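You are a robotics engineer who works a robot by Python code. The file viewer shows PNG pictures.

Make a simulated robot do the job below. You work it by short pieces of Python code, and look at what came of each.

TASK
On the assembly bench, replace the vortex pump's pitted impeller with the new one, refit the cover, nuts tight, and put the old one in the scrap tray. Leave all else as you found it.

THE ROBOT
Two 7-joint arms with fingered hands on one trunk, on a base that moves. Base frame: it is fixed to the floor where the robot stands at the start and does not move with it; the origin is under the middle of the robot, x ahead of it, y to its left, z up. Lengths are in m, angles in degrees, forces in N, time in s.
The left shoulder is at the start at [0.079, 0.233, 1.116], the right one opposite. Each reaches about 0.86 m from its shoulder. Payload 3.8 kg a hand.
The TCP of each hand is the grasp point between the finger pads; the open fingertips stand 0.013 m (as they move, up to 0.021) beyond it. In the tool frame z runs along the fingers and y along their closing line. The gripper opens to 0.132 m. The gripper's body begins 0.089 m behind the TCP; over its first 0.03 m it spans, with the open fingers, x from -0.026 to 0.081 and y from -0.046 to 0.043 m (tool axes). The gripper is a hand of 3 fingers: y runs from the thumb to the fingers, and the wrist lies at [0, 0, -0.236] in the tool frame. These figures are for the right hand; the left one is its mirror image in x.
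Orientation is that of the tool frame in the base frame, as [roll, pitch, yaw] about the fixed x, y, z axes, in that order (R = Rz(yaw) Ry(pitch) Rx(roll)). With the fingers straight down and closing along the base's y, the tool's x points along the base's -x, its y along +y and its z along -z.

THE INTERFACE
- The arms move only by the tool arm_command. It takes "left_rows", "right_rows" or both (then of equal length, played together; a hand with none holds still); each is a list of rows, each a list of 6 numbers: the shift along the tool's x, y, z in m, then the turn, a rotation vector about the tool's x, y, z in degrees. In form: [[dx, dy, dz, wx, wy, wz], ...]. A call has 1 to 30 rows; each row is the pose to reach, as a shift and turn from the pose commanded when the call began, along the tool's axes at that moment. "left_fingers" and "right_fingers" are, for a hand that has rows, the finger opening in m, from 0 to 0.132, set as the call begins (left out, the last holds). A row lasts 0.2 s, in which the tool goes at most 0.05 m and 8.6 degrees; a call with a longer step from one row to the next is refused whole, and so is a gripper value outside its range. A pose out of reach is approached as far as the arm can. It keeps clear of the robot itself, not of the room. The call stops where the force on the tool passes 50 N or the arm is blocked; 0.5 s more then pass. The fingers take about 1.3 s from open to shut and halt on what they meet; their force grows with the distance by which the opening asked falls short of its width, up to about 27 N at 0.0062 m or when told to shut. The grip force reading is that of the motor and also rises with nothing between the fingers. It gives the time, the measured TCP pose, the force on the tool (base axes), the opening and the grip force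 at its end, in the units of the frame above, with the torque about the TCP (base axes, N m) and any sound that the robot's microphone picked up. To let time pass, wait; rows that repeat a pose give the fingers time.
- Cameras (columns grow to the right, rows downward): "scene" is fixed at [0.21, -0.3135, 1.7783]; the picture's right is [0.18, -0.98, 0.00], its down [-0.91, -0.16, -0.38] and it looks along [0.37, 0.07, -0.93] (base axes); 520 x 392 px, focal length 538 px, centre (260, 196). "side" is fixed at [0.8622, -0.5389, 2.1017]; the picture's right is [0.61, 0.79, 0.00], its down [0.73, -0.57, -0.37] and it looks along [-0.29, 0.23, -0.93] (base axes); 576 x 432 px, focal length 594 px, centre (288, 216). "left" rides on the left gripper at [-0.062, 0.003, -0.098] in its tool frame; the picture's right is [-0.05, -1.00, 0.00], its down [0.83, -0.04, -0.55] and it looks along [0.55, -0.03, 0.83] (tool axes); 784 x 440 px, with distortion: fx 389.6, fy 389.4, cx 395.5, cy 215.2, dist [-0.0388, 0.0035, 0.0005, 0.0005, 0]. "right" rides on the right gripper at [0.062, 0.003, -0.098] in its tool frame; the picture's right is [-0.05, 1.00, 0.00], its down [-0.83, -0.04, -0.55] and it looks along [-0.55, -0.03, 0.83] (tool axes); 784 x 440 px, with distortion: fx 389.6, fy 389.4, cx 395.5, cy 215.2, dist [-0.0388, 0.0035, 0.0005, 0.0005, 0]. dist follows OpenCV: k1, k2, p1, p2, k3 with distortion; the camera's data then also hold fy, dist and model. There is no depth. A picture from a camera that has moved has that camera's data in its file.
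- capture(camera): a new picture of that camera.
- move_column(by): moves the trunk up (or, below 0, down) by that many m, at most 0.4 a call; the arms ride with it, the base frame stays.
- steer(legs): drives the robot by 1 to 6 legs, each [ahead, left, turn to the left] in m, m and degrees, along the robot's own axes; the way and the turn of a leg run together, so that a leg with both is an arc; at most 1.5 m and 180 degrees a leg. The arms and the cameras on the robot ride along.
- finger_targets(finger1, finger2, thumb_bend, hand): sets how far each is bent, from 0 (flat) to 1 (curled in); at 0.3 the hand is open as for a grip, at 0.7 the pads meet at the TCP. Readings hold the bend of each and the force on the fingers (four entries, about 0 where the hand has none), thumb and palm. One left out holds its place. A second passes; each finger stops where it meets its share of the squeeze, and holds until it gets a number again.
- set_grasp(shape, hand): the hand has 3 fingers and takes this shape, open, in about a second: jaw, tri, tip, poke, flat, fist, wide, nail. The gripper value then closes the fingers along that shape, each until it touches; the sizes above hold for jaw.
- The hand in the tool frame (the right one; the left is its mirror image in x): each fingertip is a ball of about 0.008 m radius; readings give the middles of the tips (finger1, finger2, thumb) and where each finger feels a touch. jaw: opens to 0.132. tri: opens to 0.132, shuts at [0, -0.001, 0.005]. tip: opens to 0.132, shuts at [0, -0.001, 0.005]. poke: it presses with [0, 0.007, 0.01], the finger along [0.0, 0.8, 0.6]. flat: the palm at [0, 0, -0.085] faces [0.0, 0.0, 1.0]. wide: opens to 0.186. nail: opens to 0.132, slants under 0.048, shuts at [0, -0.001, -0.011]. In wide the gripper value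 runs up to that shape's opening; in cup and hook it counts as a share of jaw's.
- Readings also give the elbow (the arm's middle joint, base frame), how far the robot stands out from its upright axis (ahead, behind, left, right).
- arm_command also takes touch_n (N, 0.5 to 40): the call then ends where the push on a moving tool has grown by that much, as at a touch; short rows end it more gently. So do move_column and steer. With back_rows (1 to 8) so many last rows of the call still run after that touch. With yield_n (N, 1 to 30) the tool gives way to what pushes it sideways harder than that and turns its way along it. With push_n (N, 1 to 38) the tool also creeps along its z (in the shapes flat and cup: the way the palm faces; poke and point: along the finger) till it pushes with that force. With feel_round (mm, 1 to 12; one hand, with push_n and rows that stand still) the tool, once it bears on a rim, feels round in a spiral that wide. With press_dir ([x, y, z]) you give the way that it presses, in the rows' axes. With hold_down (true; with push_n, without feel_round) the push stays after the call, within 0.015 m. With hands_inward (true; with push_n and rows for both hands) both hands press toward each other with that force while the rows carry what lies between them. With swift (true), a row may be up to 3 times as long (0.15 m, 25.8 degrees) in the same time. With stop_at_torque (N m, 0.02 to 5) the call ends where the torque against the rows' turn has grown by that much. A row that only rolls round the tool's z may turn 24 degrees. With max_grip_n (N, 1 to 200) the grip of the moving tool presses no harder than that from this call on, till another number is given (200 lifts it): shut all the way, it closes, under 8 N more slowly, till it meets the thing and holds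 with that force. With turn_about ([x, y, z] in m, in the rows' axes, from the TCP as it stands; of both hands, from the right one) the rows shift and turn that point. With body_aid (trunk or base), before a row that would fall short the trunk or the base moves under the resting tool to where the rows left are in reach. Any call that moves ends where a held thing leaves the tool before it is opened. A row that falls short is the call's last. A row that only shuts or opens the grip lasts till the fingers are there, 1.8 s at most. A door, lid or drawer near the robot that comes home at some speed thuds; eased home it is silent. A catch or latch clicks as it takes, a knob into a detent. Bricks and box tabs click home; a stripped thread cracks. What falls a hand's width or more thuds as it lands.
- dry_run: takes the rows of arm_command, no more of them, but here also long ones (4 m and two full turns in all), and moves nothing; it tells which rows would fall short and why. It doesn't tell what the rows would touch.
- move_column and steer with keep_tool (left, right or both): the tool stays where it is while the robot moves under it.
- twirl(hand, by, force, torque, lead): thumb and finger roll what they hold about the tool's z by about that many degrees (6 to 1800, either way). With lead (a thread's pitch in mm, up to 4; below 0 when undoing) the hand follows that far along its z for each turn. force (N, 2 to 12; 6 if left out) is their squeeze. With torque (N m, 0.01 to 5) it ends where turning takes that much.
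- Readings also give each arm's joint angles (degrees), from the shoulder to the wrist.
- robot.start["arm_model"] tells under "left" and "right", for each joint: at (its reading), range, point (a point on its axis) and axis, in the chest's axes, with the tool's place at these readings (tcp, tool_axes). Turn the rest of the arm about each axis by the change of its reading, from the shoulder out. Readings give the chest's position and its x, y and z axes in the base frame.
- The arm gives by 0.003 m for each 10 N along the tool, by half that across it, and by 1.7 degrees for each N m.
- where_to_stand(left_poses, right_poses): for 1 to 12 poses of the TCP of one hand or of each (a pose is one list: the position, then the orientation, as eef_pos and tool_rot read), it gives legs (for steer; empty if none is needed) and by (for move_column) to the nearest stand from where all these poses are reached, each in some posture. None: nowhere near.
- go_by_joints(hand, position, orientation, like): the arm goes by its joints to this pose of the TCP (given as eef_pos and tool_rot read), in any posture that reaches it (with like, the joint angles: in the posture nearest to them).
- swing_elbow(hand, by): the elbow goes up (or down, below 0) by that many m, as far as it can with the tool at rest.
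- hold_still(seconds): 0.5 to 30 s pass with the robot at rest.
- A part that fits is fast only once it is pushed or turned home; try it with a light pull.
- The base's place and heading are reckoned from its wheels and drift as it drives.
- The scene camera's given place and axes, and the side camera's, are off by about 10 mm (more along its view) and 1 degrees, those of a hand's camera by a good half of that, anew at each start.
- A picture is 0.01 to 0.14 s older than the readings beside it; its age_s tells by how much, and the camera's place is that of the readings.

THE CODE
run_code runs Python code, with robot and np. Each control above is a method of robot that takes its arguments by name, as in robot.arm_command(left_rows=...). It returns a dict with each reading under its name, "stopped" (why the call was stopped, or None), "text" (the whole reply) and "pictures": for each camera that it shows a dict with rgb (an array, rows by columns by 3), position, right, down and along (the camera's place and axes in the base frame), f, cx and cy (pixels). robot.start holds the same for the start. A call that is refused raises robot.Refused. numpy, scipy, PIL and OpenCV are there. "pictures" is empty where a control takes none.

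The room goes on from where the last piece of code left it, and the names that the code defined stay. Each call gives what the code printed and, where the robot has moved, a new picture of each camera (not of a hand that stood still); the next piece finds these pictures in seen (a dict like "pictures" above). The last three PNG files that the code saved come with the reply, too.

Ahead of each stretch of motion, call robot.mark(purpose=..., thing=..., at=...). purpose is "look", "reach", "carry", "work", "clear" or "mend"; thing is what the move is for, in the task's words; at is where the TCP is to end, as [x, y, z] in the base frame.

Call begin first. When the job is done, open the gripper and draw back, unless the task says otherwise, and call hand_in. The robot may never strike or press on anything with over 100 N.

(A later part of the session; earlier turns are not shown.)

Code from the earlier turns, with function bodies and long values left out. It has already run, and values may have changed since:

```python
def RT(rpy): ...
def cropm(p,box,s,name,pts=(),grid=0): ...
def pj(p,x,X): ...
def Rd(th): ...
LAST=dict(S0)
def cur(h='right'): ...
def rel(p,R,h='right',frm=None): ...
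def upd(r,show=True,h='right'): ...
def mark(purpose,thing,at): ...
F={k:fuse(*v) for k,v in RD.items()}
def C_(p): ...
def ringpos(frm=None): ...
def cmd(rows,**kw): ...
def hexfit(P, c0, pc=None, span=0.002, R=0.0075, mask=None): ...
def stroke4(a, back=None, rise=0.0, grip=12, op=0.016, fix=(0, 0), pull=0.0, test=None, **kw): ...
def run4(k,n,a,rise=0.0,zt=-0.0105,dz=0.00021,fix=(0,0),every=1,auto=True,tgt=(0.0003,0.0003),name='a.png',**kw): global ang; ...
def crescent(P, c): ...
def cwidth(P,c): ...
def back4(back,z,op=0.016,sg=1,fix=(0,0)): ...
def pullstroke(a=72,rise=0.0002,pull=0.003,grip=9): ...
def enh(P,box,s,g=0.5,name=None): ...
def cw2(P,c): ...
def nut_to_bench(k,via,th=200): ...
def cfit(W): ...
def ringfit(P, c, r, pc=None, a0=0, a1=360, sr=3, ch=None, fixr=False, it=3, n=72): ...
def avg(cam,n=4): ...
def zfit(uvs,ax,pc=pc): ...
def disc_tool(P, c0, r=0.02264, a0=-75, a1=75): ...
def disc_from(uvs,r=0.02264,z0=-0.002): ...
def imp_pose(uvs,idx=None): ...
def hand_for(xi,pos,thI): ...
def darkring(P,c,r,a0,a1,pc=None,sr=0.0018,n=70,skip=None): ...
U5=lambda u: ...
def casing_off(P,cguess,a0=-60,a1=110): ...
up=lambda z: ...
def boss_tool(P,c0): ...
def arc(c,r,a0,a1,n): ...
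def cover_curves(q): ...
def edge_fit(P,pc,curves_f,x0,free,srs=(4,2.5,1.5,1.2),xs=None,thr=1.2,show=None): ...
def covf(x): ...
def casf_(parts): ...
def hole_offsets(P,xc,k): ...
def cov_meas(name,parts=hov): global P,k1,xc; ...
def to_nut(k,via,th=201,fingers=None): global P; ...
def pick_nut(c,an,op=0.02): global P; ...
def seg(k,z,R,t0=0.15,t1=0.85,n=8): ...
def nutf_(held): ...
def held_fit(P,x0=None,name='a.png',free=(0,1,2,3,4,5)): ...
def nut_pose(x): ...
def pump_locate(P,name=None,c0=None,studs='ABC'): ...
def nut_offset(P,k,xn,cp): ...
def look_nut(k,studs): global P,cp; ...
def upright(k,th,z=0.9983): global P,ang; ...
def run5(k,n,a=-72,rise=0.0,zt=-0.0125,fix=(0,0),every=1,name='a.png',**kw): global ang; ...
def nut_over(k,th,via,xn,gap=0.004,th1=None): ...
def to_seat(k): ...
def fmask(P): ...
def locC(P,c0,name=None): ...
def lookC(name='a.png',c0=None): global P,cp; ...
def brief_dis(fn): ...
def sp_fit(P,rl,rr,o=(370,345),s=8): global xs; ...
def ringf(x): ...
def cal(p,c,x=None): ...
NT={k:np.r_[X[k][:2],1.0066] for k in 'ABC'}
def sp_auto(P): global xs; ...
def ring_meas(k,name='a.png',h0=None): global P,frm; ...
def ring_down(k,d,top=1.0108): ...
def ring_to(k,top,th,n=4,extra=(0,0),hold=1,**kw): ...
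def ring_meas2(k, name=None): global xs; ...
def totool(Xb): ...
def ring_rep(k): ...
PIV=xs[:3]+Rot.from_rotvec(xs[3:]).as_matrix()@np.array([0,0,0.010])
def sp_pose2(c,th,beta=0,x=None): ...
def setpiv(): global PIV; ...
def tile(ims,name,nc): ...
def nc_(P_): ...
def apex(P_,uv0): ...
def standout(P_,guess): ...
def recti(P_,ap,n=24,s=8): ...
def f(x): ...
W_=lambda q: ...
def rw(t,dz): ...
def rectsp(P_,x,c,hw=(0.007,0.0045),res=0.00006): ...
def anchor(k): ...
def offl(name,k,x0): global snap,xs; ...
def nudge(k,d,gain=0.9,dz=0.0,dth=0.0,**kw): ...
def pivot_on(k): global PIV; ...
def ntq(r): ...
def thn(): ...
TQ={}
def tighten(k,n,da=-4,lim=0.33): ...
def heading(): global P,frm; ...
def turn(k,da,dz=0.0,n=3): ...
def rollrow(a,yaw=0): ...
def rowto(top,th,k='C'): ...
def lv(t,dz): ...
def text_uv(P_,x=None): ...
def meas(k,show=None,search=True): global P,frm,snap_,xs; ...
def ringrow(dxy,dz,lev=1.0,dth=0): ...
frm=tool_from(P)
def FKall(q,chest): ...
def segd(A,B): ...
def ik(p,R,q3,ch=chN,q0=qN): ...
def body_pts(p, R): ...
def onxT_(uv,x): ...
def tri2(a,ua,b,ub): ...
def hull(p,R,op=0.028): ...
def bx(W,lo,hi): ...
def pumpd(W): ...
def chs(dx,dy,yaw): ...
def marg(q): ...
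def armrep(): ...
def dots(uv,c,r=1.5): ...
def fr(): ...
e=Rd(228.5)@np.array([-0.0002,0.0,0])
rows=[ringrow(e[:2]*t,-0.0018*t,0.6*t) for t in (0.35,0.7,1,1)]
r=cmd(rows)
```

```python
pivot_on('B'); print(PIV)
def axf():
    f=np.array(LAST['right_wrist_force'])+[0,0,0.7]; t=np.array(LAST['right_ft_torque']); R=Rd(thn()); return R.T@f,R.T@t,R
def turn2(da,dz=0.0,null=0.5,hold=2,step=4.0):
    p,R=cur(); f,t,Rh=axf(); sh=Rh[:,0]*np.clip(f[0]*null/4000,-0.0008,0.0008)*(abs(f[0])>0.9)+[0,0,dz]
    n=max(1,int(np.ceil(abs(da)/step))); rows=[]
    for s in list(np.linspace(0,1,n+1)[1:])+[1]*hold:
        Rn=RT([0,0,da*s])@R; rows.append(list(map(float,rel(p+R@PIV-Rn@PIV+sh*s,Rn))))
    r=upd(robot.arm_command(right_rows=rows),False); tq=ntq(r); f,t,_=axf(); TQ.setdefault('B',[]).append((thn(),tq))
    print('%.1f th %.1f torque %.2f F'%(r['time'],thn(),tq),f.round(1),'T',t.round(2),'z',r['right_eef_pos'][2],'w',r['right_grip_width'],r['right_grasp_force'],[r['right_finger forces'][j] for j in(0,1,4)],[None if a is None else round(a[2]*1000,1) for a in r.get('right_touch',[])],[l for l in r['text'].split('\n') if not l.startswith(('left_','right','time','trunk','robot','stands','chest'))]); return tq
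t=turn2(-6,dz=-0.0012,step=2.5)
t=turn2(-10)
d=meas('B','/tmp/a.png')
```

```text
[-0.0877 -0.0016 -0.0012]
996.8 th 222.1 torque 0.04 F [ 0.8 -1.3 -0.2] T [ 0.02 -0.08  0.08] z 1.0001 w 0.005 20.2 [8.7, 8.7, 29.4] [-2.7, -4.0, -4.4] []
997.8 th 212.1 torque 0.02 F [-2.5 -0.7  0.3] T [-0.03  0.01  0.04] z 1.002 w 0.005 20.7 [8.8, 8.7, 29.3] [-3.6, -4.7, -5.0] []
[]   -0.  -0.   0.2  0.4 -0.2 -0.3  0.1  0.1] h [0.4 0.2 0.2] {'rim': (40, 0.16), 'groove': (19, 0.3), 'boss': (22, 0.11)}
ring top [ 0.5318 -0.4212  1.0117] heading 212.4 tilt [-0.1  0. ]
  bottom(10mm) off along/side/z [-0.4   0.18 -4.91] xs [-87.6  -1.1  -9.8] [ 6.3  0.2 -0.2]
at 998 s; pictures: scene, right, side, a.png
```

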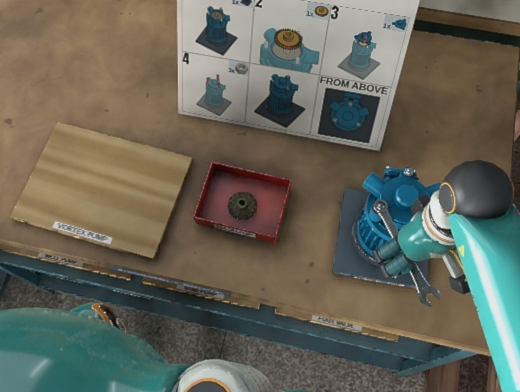

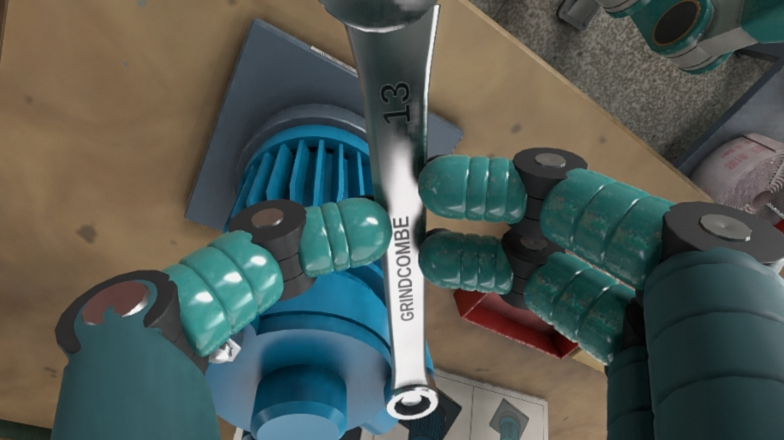

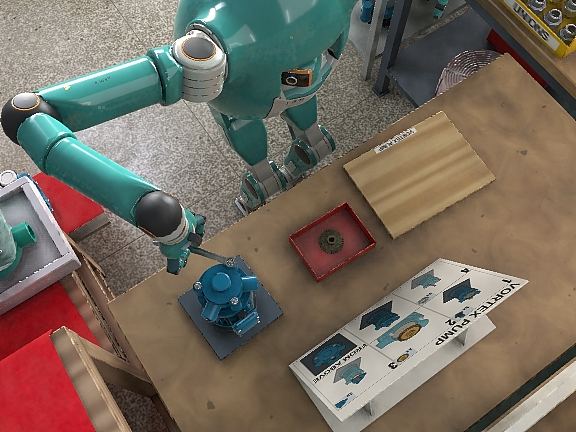

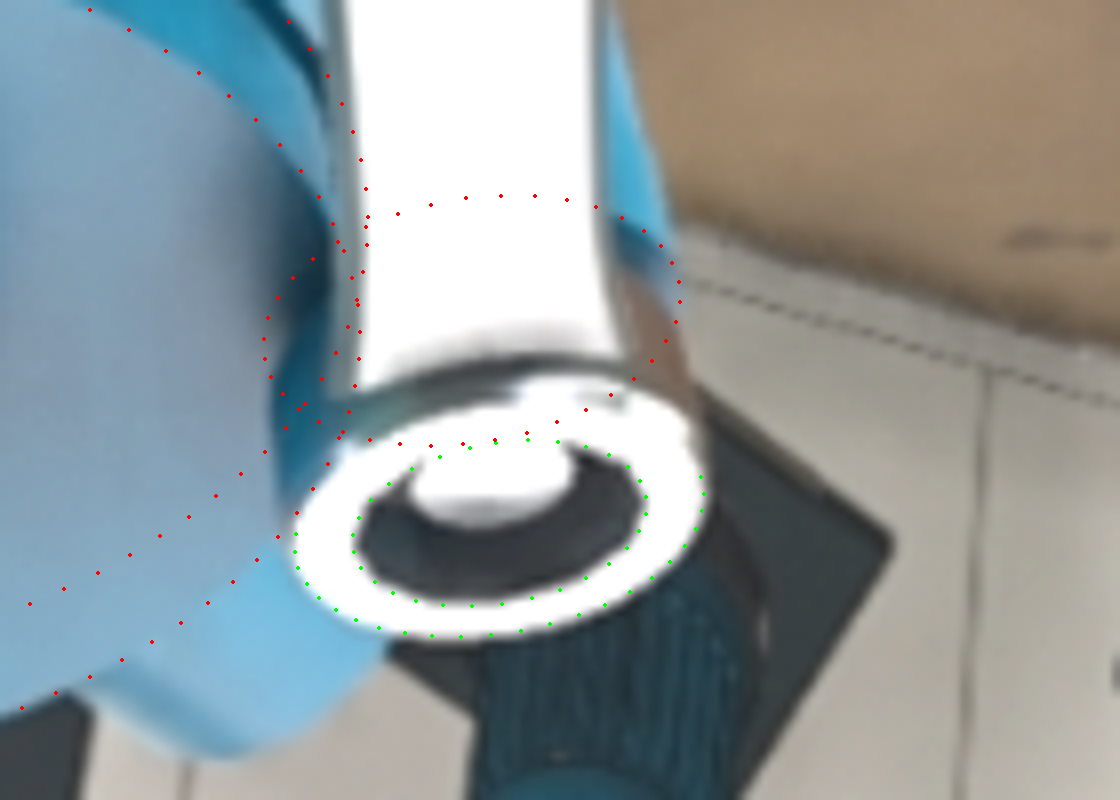

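```python
pivot_on('B')
t=turn2(-12,dz=-0.0006)
if t<0.25: t=turn2(-10)
d=meas('B','/tmp/a.png')
```

```text
998.9 th 200.2 torque 0.08 F [ 0.3 -0.6 -0.6] T [ 0.   -0.01 -0.02] z 1.0004 w 0.005 20.1 [8.4, 9.1, 29.4] [-4.1, -3.4, -5.1] []
1000.0 th 190.2 torque 0.04 F [ 0.8 -1.2 -1.8] T [-0.04 -0.03  0.06] z 0.9995 w 0.0051 20.2 [8.5, 8.7, 30.1] [-4.7, -3.8, -4.8] []
[]   -0.  -0.   0.2  0.4 -0.2 -0.3  0.1  0.1] h [ 0.3  0.2 -0.5] {'rim': (36, 0.23), 'groove': (29, 0.24), 'lugC': (4, 0.23)}
ring top [ 0.5314 -0.4208  1.0118] heading 190.5 tilt [-0.5 -0.2]
  bottom(10mm) off along/side/z [-0.48 -0.03 -4.82] xs [-87.6  -1.  -10. ] [ 6.3  0.1 -0.3]
at 1000 s; pictures: scene, right, side, a.png
```

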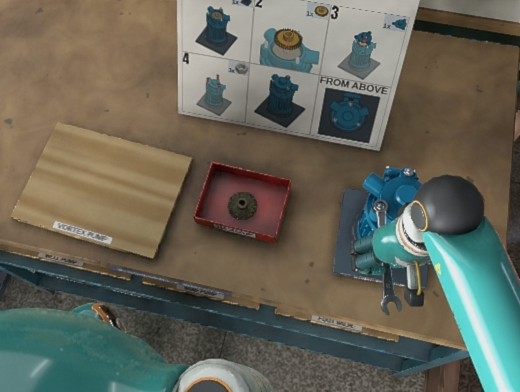

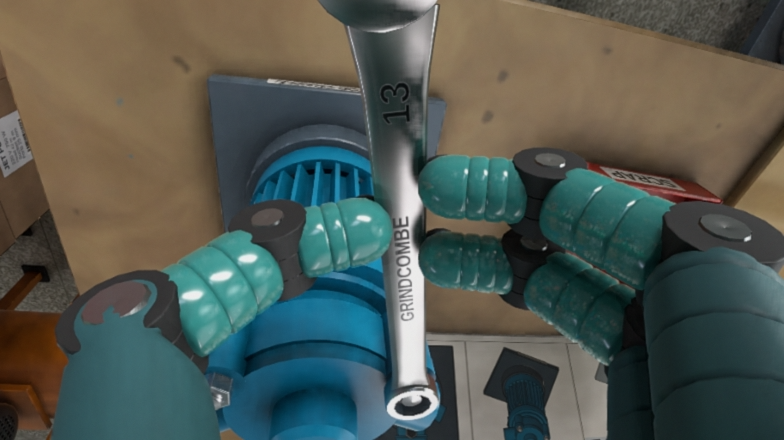

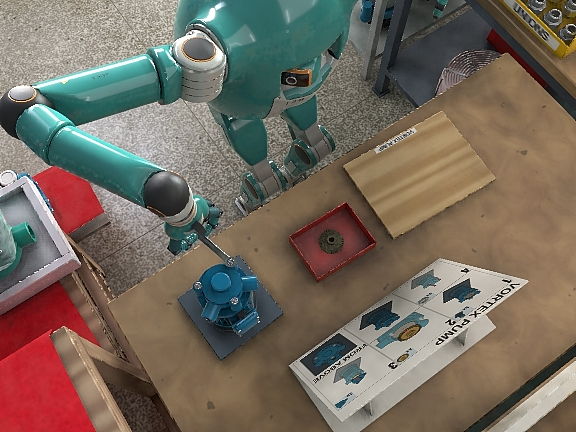

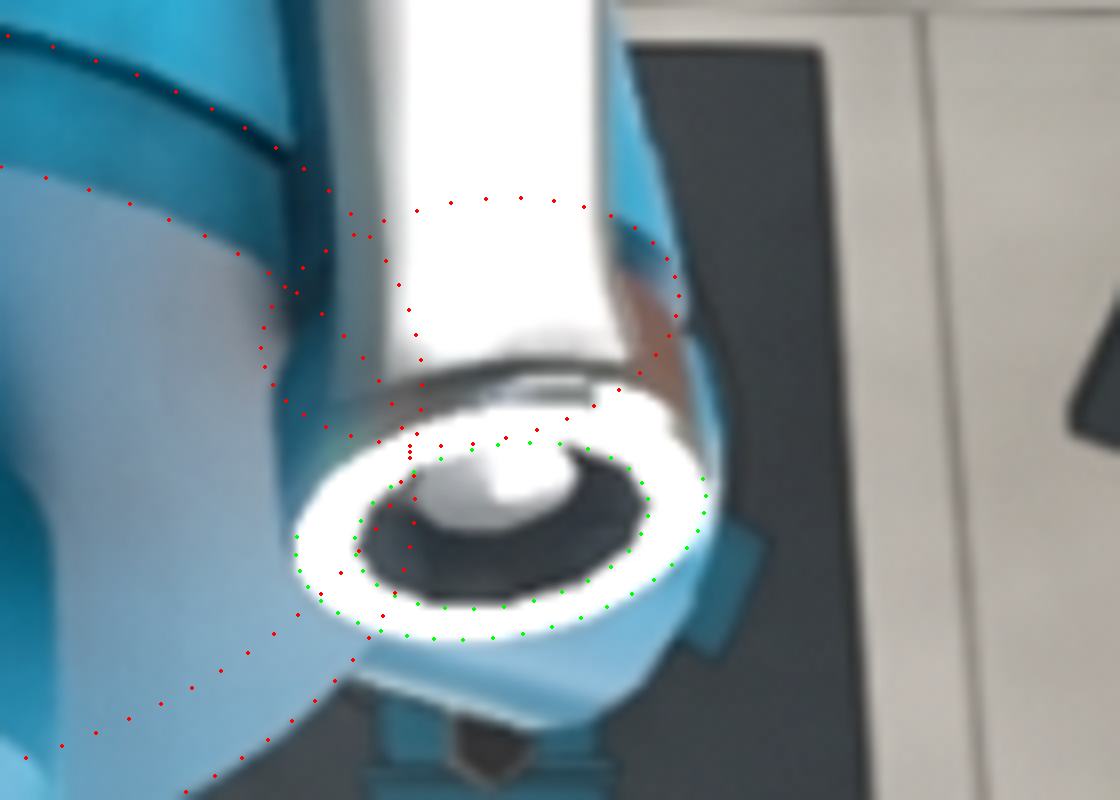

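```python
pivot_on('B'); print(LAST['right_joint angles'],[l for l in LAST['text'].split('\n') if 'allow' in l])
p,R=cur(); rows=[]
for a in range(-8,-81,-8):
    Rn=RT([0,0,a])@R; rows.append(list(map(float,rel(p+R@PIV-Rn@PIV,Rn))))
print(robot.dry_run(right_rows=rows)['text'])
t=turn2(-10)
if t<0.25: t=turn2(-8)
print(LAST['right_joint angles'])
d=meas('B','/tmp/a.png')
```

```text
[112.2, 126.5, -81.4, 126.7, -64.1, 89.2, 105.2] ["right joints allow a turn about the tool's z of: [70.0, -280.0]"]
right hand would fall short: row 9, 10 (row 9: joint 2, 7 at its end (1 is at the shoulder); short by 0.005 m and 3.0 degrees; another posture of the arm reaches the last pose; with body_aid the robot looks for a place from which the rows are in reach)
right fingertips at the last pose, as now bent (base frame): [[0.508, -0.323, 1.012], [0.516, -0.345, 1.012], [0.491, -0.342, 1.01]]
1001.1 th 180.2 torque 0.28 F [ 1.6 -3.4 -2.1] T [-0.01 -0.03  0.02] z 1.0005 w 0.0051 20.1 [8.2, 8.5, 31.1] [-4.5, -4.2, -5.7] []
[111.2, 126.4, -79.4, 129.6, -63.9, 87.5, 118.2]
[]   -0.  -0.   0.2  0.4 -0.2 -0.3  0.1  0.1] h [-0.5 -0.4 -0.3] {'rim': (32, 0.21), 'groove': (29, 0.25), 'lugC': (5, 0.24)}
ring top [ 0.5315 -0.4207  1.0116] heading 180.4 tilt [-0.6 -0.1]
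  bottom(10mm) off along/side/z [-0.41 -0.06 -4.96] xs [-87.5  -1.  -10. ] [ 6.1  0.2 -0.3]
at 1001 s; pictures: scene, right, side, a.png
```

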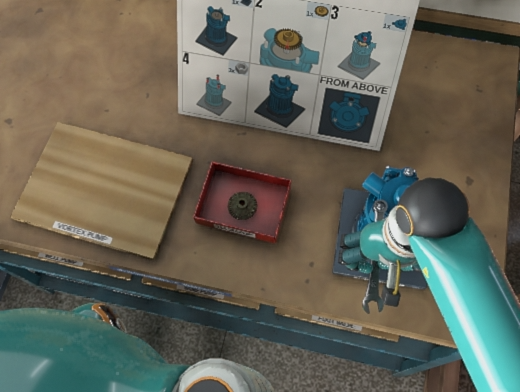

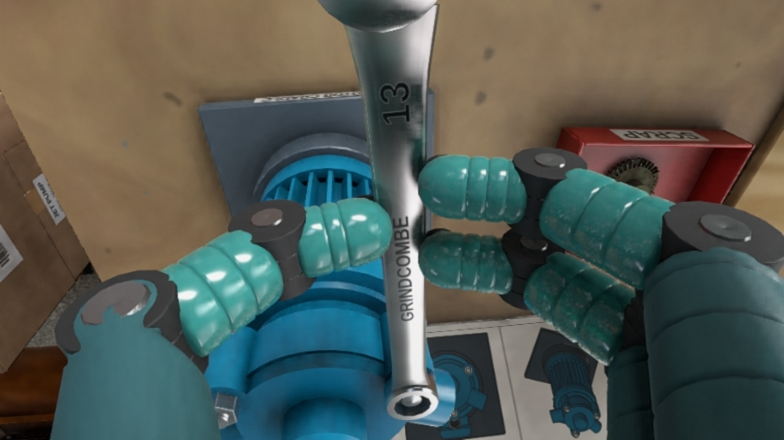

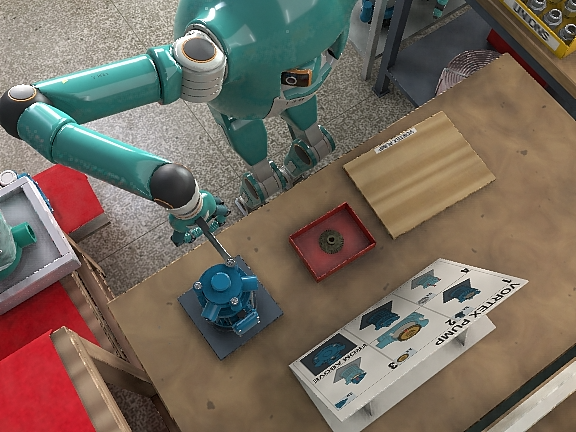

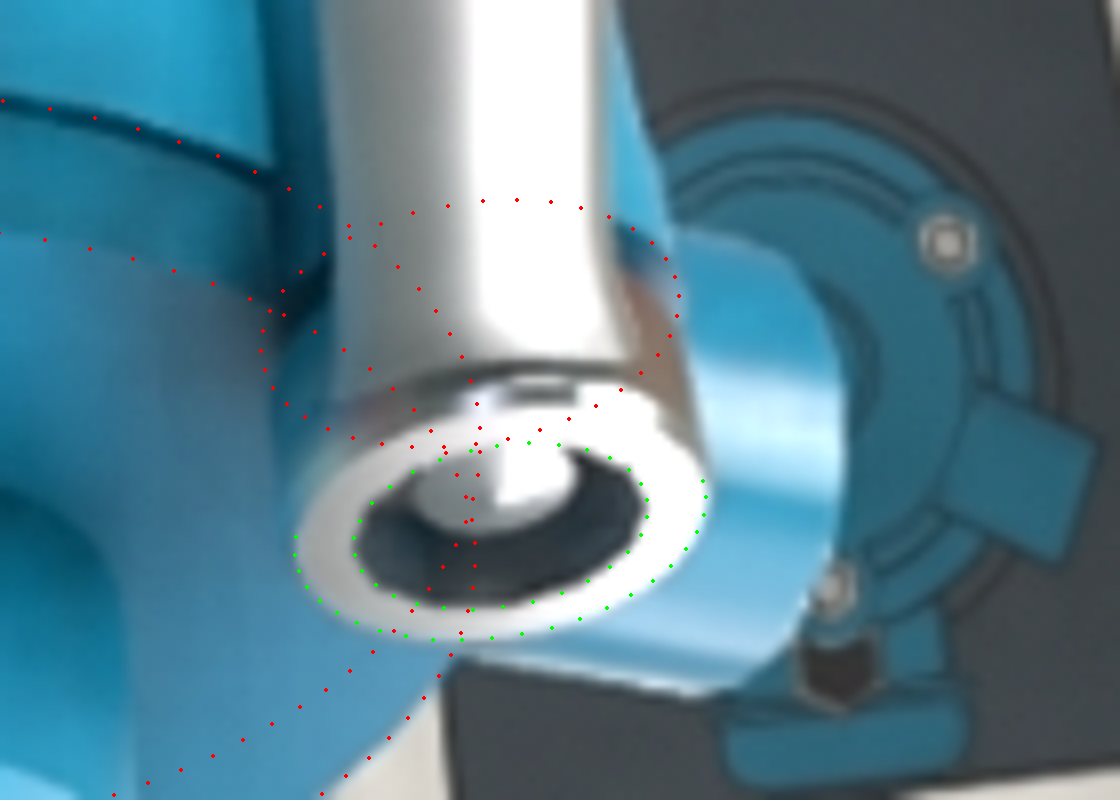

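```python
pivot_on('B')
for i in range(5):
    t=turn2(-5,step=2.5,hold=3)
    if t>0.5 or any(a is None for a in LAST['right_touch']): break
d=meas('B','/tmp/a.png')
```

```text
1002.2 th 175.3 torque 0.22 F [-0.4 -2.7 -0.7] T [ 0.01 -0.06  0.01] z 0.9999 w 0.0051 20.0 [7.9, 9.3, 31.8] [-4.5, -5.0, -5.1] []
1003.3 th 170.1 torque 0.35 F [-0.4 -2.9 -0.5] T [ 0.03 -0.07 -0.1 ] z 1.0002 w 0.0051 20.0 [7.9, 9.5, 34.3] [-3.9, -3.5, -4.4] []
1004.4 th 165.0 torque 0.42 F [-2.1 -4.3 -0.7] T [ 0.03 -0.01 -0.05] z 0.9998 w 0.0051 19.9 [7.8, 8.7, 34.9] [-4.5, -3.9, -4.6] []
1005.5 th 160.5 torque 0.51 F [-3.1 -4.8 -1.8] T [-0.01 -0.04 -0.1 ] z 0.9999 w 0.0051 20.5 [7.7, 9.1, 35.7] [-4.3, -4.2, -5.0] []
[] 1  0.1 -0.  -0.1  0.4 -0.1 -0.4  0.1  0.1] h [1.2 0.3 0.3] {'rim': (23, 0.22), 'groove': (26, 0.11), 'lugC': (12, 0.21)}
ring top [ 0.5319 -0.4208  1.0112] heading 161.6 tilt [-0.4  0.1]
  bottom(10mm) off along/side/z [-0.06  0.02 -5.37] xs [-87.5  -0.   -9.8] [ 6.2  0.3 -1. ]
at 1006 s; pictures: scene, right, side, a.png
```

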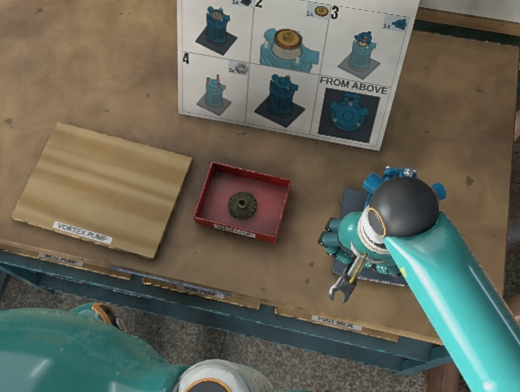

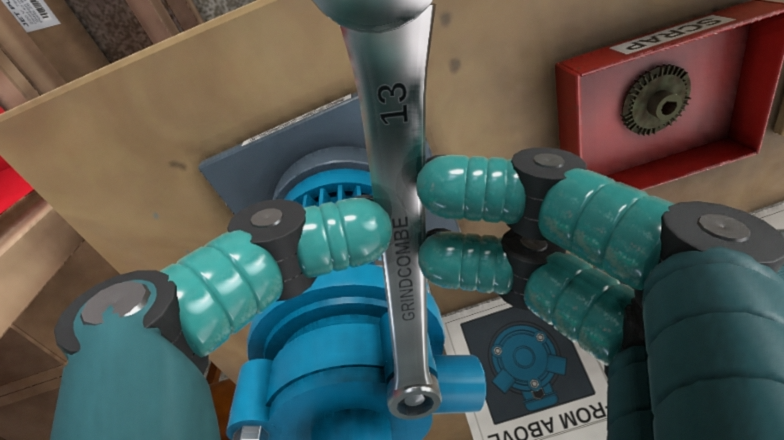

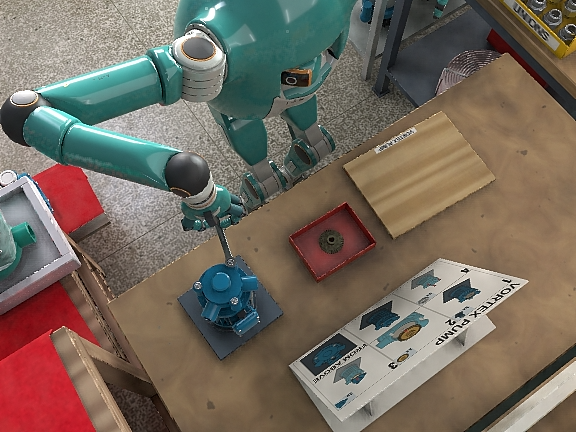

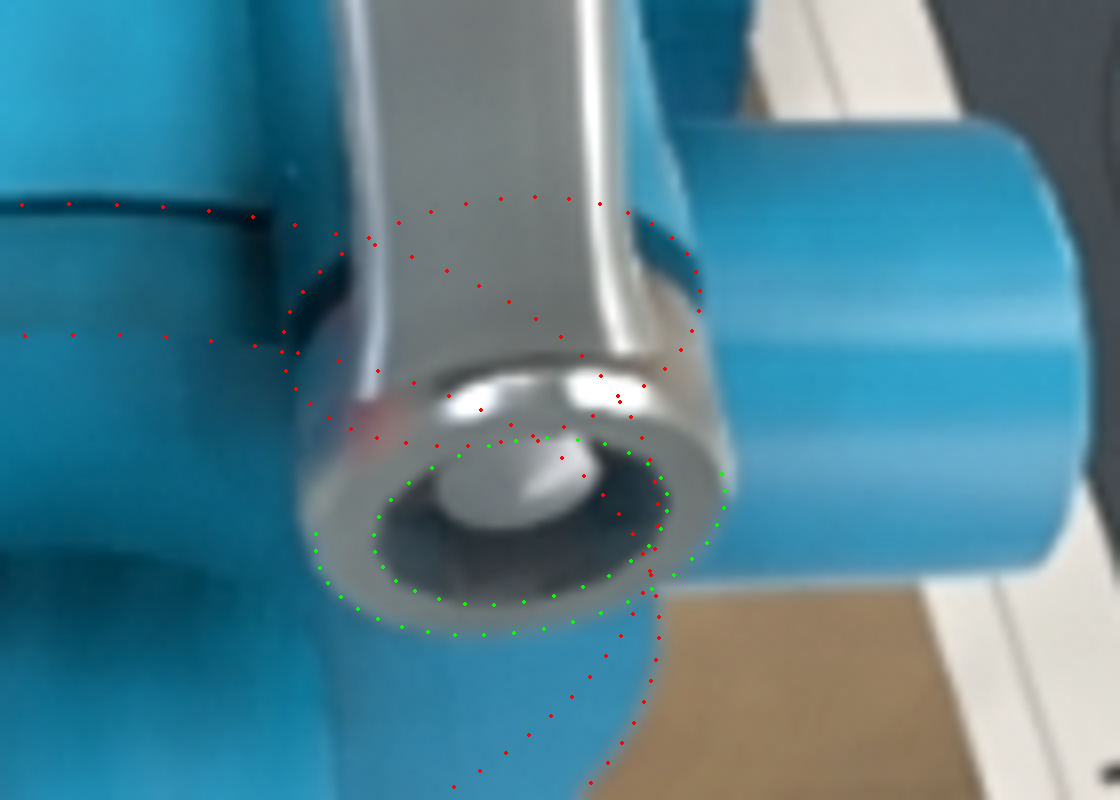

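```python
for k,v in TQ.items(): print(k,[(round(float(a),1),round(float(b),2)) for a,b in v])
print(LAST['right_joint angles'])
Q=avg('scene',6); cropm(Q,(180,0,420,150),5,'/tmp/a.png')
```

```text
C [(220.9, -0.0), (217.2, 0.18), (213.2, 0.01), (209.1, 0.08), (205.2, 0.01), (199.9, 0.16), (195.0, 0.13), (189.9, 0.24), (184.8, 0.21), (180.4, 0.25), (175.1, 0.4), (170.8, 0.43), (166.8, 0.48), (163.2, 0.52)]
A [(317.5, 0.13), (311.6, 0.09), (305.5, 0.24), (299.8, 0.21), (294.0, 0.27), (287.6, 0.34), (281.7, 0.42), (278.2, 0.48), (274.3, 0.61)]
B [(222.1, 0.04), (212.1, 0.02), (200.2, 0.08), (190.2, 0.04), (180.2, 0.28), (175.3, 0.22), (170.1, 0.35), (165.0, 0.42), (160.5, 0.51)]
[113.0, 123.9, -78.9, 133.8, -65.0, 85.4, 144.8]
at 1006 s; pictures: a.png
```

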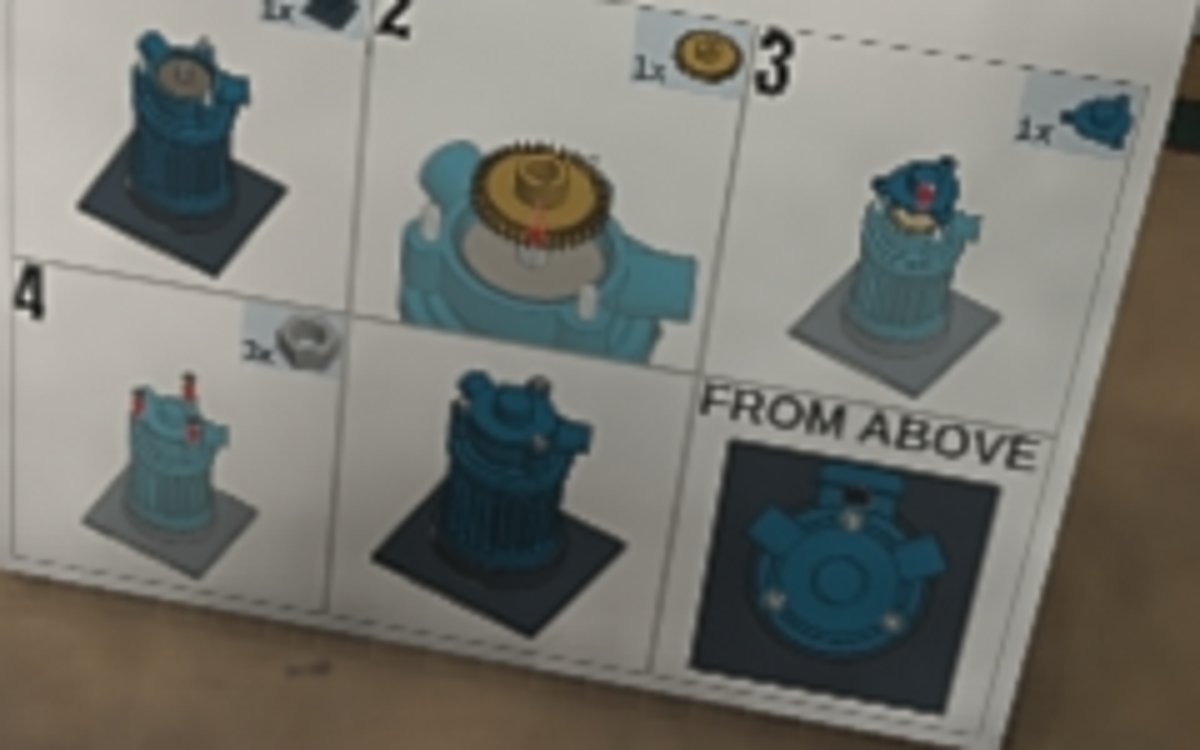

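```python
import types
g=globals()
print([k for k,v in g.items() if isinstance(v,types.FunctionType)])
print([(k,type(v).__name__,len(v)) for k,v in g.items() if isinstance(v,(dict,list)) and not k.startswith('_')])
print(list(F.keys()))
import linecache
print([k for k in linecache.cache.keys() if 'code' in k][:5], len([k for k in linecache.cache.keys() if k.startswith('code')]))
```

```text
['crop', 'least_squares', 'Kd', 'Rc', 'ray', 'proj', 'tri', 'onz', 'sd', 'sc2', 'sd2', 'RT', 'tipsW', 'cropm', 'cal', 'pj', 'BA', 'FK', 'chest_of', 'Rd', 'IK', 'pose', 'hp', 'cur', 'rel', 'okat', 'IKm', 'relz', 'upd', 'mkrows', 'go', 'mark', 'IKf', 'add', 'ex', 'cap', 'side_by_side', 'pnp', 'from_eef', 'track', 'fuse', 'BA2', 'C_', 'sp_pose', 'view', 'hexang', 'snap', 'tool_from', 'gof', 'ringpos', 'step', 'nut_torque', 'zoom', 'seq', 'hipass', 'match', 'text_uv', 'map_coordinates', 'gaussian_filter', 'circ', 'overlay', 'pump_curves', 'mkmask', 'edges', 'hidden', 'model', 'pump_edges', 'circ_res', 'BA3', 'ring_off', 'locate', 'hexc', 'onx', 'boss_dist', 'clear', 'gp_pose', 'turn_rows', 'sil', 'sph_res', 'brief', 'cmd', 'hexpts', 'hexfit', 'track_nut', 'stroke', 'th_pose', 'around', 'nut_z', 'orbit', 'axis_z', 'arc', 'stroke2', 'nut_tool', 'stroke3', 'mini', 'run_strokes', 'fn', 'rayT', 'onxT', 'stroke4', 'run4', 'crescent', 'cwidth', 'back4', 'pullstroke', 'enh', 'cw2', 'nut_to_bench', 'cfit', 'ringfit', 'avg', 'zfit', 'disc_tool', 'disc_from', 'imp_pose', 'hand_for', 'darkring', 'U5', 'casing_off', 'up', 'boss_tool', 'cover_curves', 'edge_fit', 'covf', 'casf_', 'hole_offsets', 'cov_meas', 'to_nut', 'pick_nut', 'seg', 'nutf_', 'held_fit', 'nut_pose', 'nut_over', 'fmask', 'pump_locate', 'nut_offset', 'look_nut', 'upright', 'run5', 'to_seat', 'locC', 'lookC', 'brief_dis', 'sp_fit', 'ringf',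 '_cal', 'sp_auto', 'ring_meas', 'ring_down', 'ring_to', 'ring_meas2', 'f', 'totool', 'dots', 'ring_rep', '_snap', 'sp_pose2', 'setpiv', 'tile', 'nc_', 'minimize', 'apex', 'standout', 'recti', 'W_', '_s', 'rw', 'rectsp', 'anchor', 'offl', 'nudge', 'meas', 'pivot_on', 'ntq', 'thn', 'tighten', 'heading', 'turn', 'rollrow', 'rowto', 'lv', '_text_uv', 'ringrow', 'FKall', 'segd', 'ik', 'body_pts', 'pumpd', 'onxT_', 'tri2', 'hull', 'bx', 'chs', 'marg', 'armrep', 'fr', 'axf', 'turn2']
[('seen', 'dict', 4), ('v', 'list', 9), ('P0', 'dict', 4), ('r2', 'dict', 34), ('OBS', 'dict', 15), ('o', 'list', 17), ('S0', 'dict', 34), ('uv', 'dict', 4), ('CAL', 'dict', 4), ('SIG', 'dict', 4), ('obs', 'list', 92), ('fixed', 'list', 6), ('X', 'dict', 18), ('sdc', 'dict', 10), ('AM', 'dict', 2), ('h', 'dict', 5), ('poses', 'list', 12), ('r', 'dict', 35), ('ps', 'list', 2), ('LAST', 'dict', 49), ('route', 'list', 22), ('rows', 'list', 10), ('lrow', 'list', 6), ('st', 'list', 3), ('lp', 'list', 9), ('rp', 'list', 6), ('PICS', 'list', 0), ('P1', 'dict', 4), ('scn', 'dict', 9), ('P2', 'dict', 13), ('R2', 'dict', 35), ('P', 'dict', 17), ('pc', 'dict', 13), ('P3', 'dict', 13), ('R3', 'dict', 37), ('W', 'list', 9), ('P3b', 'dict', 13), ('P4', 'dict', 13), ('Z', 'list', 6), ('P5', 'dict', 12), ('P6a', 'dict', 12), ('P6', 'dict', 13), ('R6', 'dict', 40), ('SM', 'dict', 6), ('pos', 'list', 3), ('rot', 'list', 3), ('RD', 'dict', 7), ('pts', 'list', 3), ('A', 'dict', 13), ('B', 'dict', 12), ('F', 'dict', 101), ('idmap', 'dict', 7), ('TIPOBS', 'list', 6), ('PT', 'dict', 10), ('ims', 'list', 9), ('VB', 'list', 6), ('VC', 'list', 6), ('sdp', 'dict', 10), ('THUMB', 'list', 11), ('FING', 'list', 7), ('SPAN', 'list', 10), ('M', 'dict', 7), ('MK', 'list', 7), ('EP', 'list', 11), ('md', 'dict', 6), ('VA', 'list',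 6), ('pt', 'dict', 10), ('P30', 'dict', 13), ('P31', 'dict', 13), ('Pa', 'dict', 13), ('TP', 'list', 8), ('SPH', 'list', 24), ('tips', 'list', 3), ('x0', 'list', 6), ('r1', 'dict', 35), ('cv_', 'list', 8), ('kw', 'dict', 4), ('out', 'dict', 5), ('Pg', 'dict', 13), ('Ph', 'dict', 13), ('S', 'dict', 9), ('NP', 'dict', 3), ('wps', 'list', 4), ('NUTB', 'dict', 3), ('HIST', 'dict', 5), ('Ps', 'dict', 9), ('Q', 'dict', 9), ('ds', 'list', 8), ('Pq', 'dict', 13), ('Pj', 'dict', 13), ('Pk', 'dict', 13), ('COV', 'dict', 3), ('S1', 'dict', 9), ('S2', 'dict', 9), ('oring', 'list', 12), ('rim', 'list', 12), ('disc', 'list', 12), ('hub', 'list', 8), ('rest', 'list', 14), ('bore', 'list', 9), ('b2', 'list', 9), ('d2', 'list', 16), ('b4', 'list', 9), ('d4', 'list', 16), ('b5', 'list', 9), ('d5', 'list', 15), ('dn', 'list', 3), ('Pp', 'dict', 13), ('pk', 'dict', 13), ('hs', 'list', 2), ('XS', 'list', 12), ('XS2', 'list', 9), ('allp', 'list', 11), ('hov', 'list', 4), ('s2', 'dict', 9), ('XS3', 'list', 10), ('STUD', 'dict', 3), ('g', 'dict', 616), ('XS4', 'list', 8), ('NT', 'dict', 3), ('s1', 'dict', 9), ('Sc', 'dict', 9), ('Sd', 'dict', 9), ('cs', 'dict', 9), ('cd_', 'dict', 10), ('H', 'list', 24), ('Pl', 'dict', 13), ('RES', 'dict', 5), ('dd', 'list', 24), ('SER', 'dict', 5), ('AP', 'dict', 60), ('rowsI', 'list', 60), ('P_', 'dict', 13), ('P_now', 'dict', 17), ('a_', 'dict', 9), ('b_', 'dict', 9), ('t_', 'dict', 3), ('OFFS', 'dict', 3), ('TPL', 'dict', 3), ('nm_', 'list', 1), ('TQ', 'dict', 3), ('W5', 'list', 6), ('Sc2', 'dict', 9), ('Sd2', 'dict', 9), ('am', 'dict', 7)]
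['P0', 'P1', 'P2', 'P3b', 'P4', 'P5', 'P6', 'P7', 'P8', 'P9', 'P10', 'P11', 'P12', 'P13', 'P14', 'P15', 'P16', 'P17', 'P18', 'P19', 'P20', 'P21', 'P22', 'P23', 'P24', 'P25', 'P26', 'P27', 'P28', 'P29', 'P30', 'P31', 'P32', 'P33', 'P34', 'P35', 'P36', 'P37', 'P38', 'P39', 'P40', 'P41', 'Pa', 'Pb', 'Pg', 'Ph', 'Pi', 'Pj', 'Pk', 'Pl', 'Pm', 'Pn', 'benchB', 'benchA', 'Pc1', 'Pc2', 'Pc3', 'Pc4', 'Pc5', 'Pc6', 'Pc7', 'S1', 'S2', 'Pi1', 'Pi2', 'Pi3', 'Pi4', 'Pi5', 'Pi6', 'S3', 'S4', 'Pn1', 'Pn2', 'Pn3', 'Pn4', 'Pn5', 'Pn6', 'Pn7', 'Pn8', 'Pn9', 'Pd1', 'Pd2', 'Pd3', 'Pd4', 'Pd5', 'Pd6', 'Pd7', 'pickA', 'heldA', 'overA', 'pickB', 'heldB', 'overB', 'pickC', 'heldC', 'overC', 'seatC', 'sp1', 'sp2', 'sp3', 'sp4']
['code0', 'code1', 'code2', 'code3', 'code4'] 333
at 1006 s; pictures: none, as the robot has not moved
```

```python
for nm in ['P2','P3b','P4','P5','P6','P7','P8','P9','P10','P12','P14','P16','P18','P20','P22','P24','P26']:
    Pq_=F[nm]; pcq=C_(Pq_); o=[]
    for k in 'ABC':
        uvq=pj(pcq,np.zeros(6),NT[k][None])[0]; dep=(NT[k]-pcq['position'])@pcq['along']
        if dep>0 and 15<uvq[0]<770 and 15<uvq[1]<428:
            c,a,sc=hexfit(Pq_,NT[k]); o.append('%s a%.1f s%.2f d%.2f uv%d,%d'%(k,a,sc,dep,*uvq))
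    print(nm,o)
import re
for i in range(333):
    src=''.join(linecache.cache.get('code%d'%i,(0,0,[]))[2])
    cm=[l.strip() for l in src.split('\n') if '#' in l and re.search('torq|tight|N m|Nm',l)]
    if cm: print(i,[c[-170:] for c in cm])
```

```text
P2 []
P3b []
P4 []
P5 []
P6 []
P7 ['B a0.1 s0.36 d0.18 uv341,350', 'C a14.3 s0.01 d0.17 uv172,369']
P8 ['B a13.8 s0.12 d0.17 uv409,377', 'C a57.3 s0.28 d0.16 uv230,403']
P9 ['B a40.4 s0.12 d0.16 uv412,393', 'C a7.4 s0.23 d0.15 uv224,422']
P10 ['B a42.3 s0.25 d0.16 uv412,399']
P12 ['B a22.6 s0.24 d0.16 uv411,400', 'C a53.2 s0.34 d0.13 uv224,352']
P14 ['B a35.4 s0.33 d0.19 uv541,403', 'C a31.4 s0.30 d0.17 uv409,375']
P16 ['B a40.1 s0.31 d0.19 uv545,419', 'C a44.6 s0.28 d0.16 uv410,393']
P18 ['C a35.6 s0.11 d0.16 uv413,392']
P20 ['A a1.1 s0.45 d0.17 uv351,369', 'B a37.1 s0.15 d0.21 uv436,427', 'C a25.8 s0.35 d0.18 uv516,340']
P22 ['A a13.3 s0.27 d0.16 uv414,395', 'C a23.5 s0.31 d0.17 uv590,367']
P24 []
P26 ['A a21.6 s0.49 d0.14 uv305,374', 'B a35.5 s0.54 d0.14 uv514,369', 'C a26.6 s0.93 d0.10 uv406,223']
at 1006 s; pictures: none, as the robot has not moved
```

```python
pivot_on('B')
t=turn2(5.0,step=2.5,hold=4,null=0.5)
d=meas('B','/tmp/a.png')
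```

```text
1006.8 th 164.8 torque -0.03 F [-1.6 -0.5 -0.8] T [-0.02 -0.05  0.07] z 1.0005 w 0.005 20.0 [9.6, 8.7, 32.3] [-4.3, -3.8, -5.4] []
[] 1  0.  -0.  -0.1  0.4 -0.1 -0.3  0.1  0.1] h [ 0.2  0.1 -0. ] {'rim': (13, 0.2), 'groove': (27, 0.07), 'lugC': (9, 0.03)}
ring top [ 0.5315 -0.4205  1.0112] heading 165.2 tilt [-0.4  0. ]
  bottom(10mm) off along/side/z [-0.49 -0.2  -5.38] xs [-87.6  -1.1 -10.1] [ 6.   0.1 -0.4]
at 1007 s; pictures: scene, right, side, a.png
```

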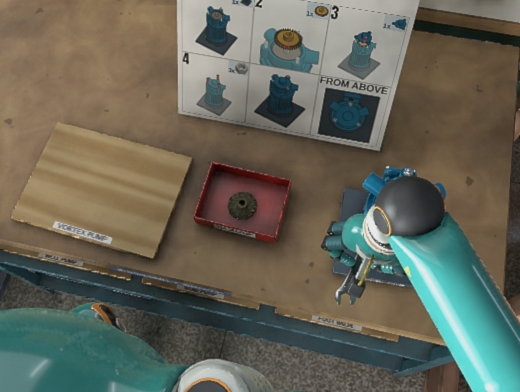

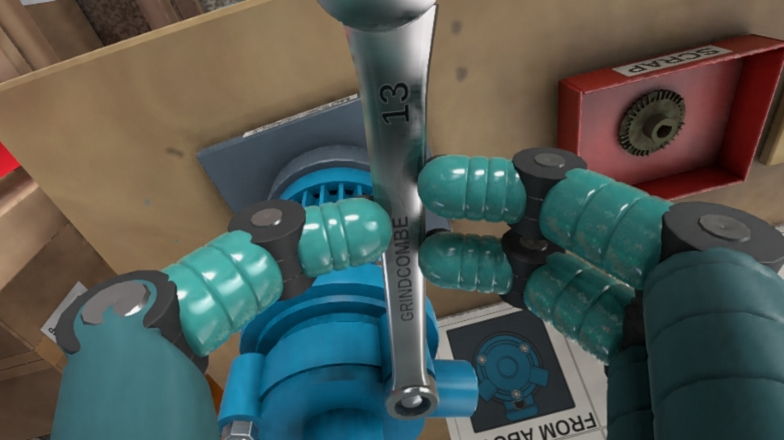

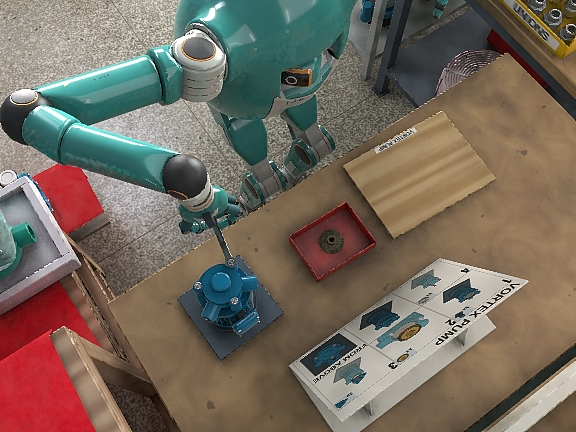

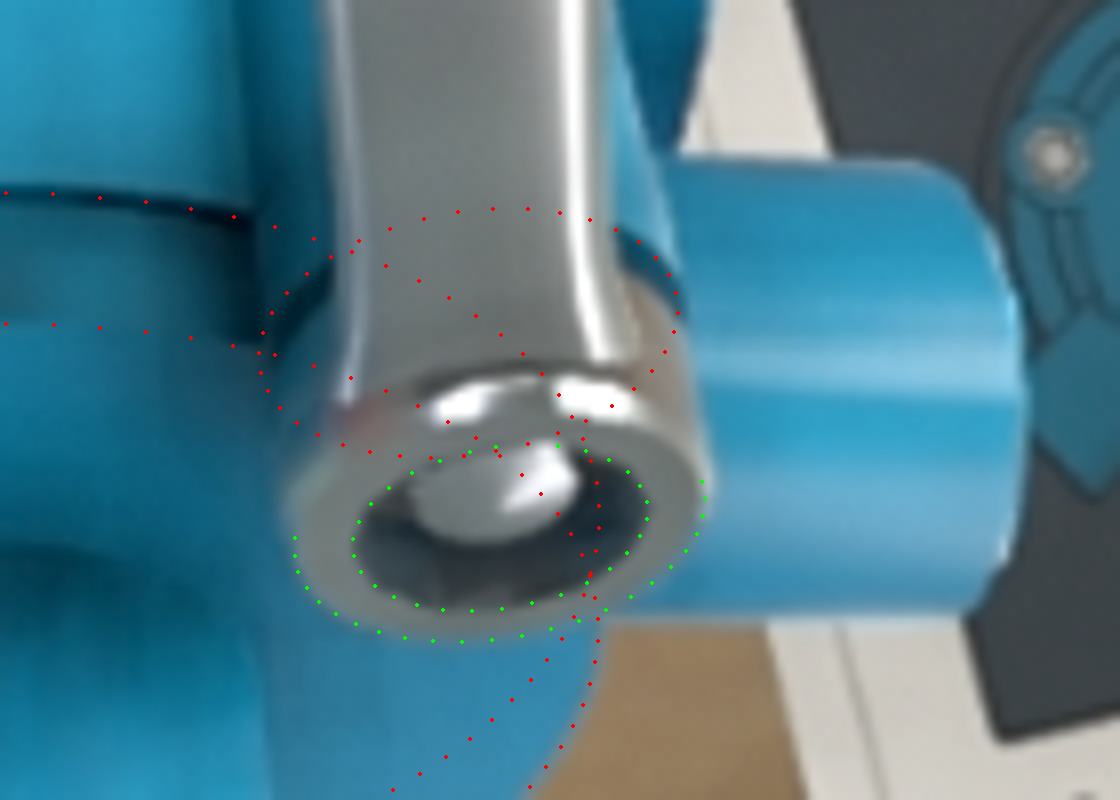

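```python
mark('clear','nut B (cover nut)',cur()[0]+[0,0,0.025])
def lift(al,sd,dz,n=3,hold=3):
    p,R=cur(); Rh=Rd(thn()); sh=Rh@np.array([al,sd,0]); rows=[]
    for i in range(n+hold):
        s=min(1,(i+1)/n); rows.append(list(map(float,rel(p+sh*min(1,2*s)+[0,0,dz*s],R))))
    r=upd(robot.arm_command(right_rows=rows),False); f,t,_=axf()
    print('%.1f th %.1f F'%(r['time'],thn()),f.round(1),'T',t.round(2),r['right_eef_pos'],'w',r['right_grip_width'],r['right_grasp_force'],[r['right_finger forces'][j] for j in(0,1,4)],[None if a is None else round(a[2]*1000,1) for a in r.get('right_touch',[])],r['stopped'])
lift(-0.0005,-0.0002,0.002)
d=meas('B','/tmp/a.png')
```

```text
1008.1 th 165.0 F [-0.6 -0.8  1. ] T [0.01 0.11 0.03] [0.4489, -0.3954, 1.0028] w 0.0048 20.0 [9.6, 8.2, 31.4] [-3.8, -3.9, -5.1] None
[] 1  0.1 -0.  -0.1  0.4 -0.1 -0.4  0.1  0.1] h [-0.1 -0.3 -0.3] {'rim': (19, 0.16), 'groove': (27, 0.17), 'lugC': (9, 0.08)}
ring top [ 0.5318 -0.4208  1.0121] heading 165.3 tilt [0.3 0.3]
  bottom(10mm) off along/side/z [-0.23 -0.06 -4.49] xs [-87.5  -1.2  -9.5] [ 5.8  0.5 -0.3]
at 1008 s; pictures: scene, side, a.png
```

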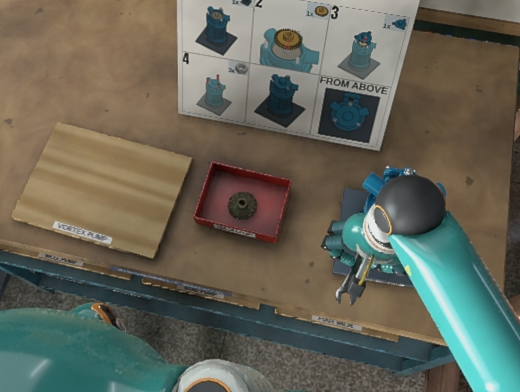

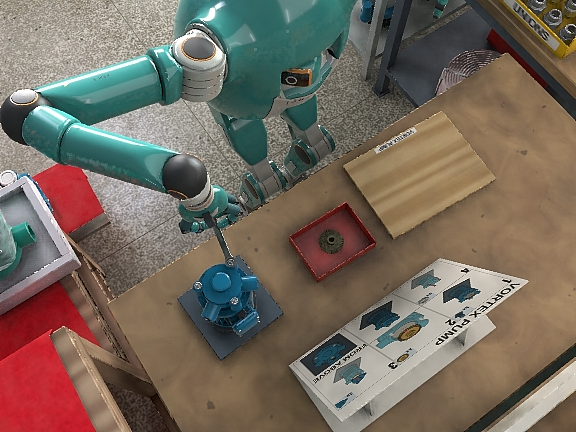

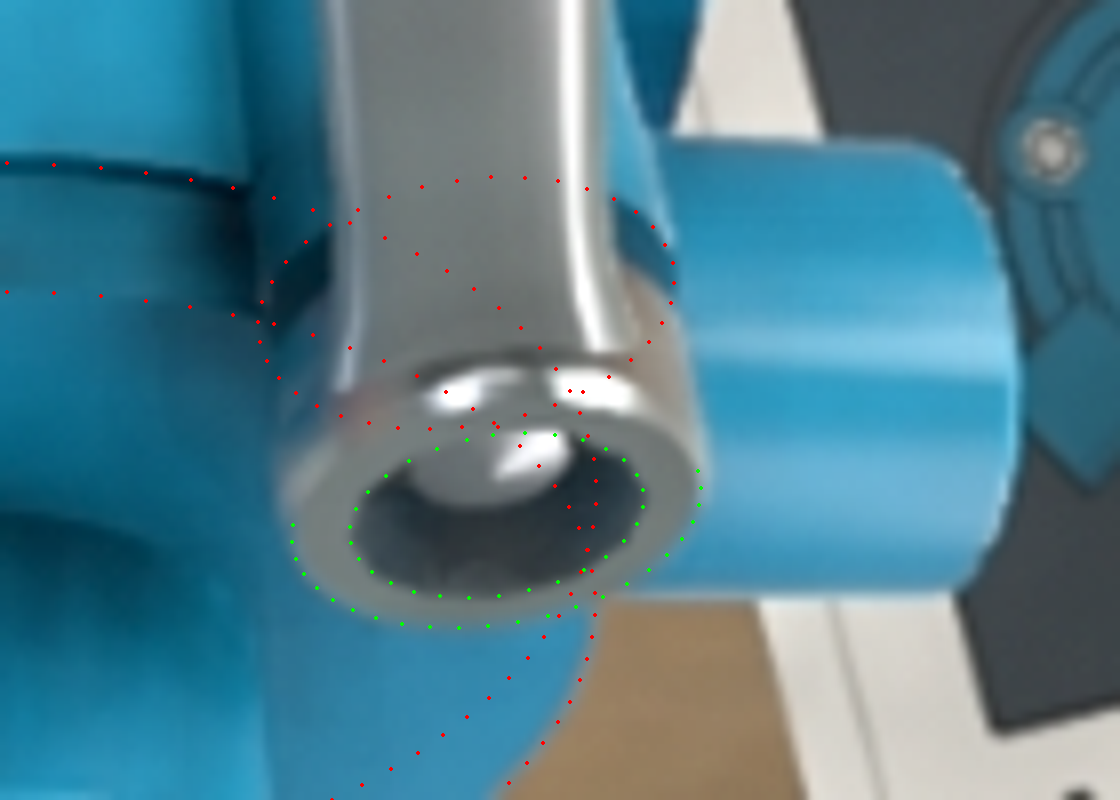

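```python
lift(-0.0002,-0.0004,0.002)
d=meas('B','/tmp/a.png')
```

```text
1009.4 th 165.0 F [ 2.6 -1.2  0.1] T [0.03 0.07 0.03] [0.4481, -0.3964, 1.0039] w 0.0047 19.9 [9.6, 8.1, 30.8] [-4.4, -3.4, -5.0] None
[] 1  0.  -0.  -0.1  0.4 -0.1 -0.3  0.1  0.1] h [ 0.4  0.  -0.2] {'rim': (22, 0.21), 'groove': (28, 0.18), 'lugC': (10, 0.19)}
ring top [ 0.5317 -0.4207  1.0133] heading 165.5 tilt [0.5 0.4]
  bottom(10mm) off along/side/z [-0.37 -0.11 -3.33] xs [-87.6  -1.   -9. ] [ 5.6  0.7 -0.4]
at 1009 s; pictures: scene, side, a.png
```

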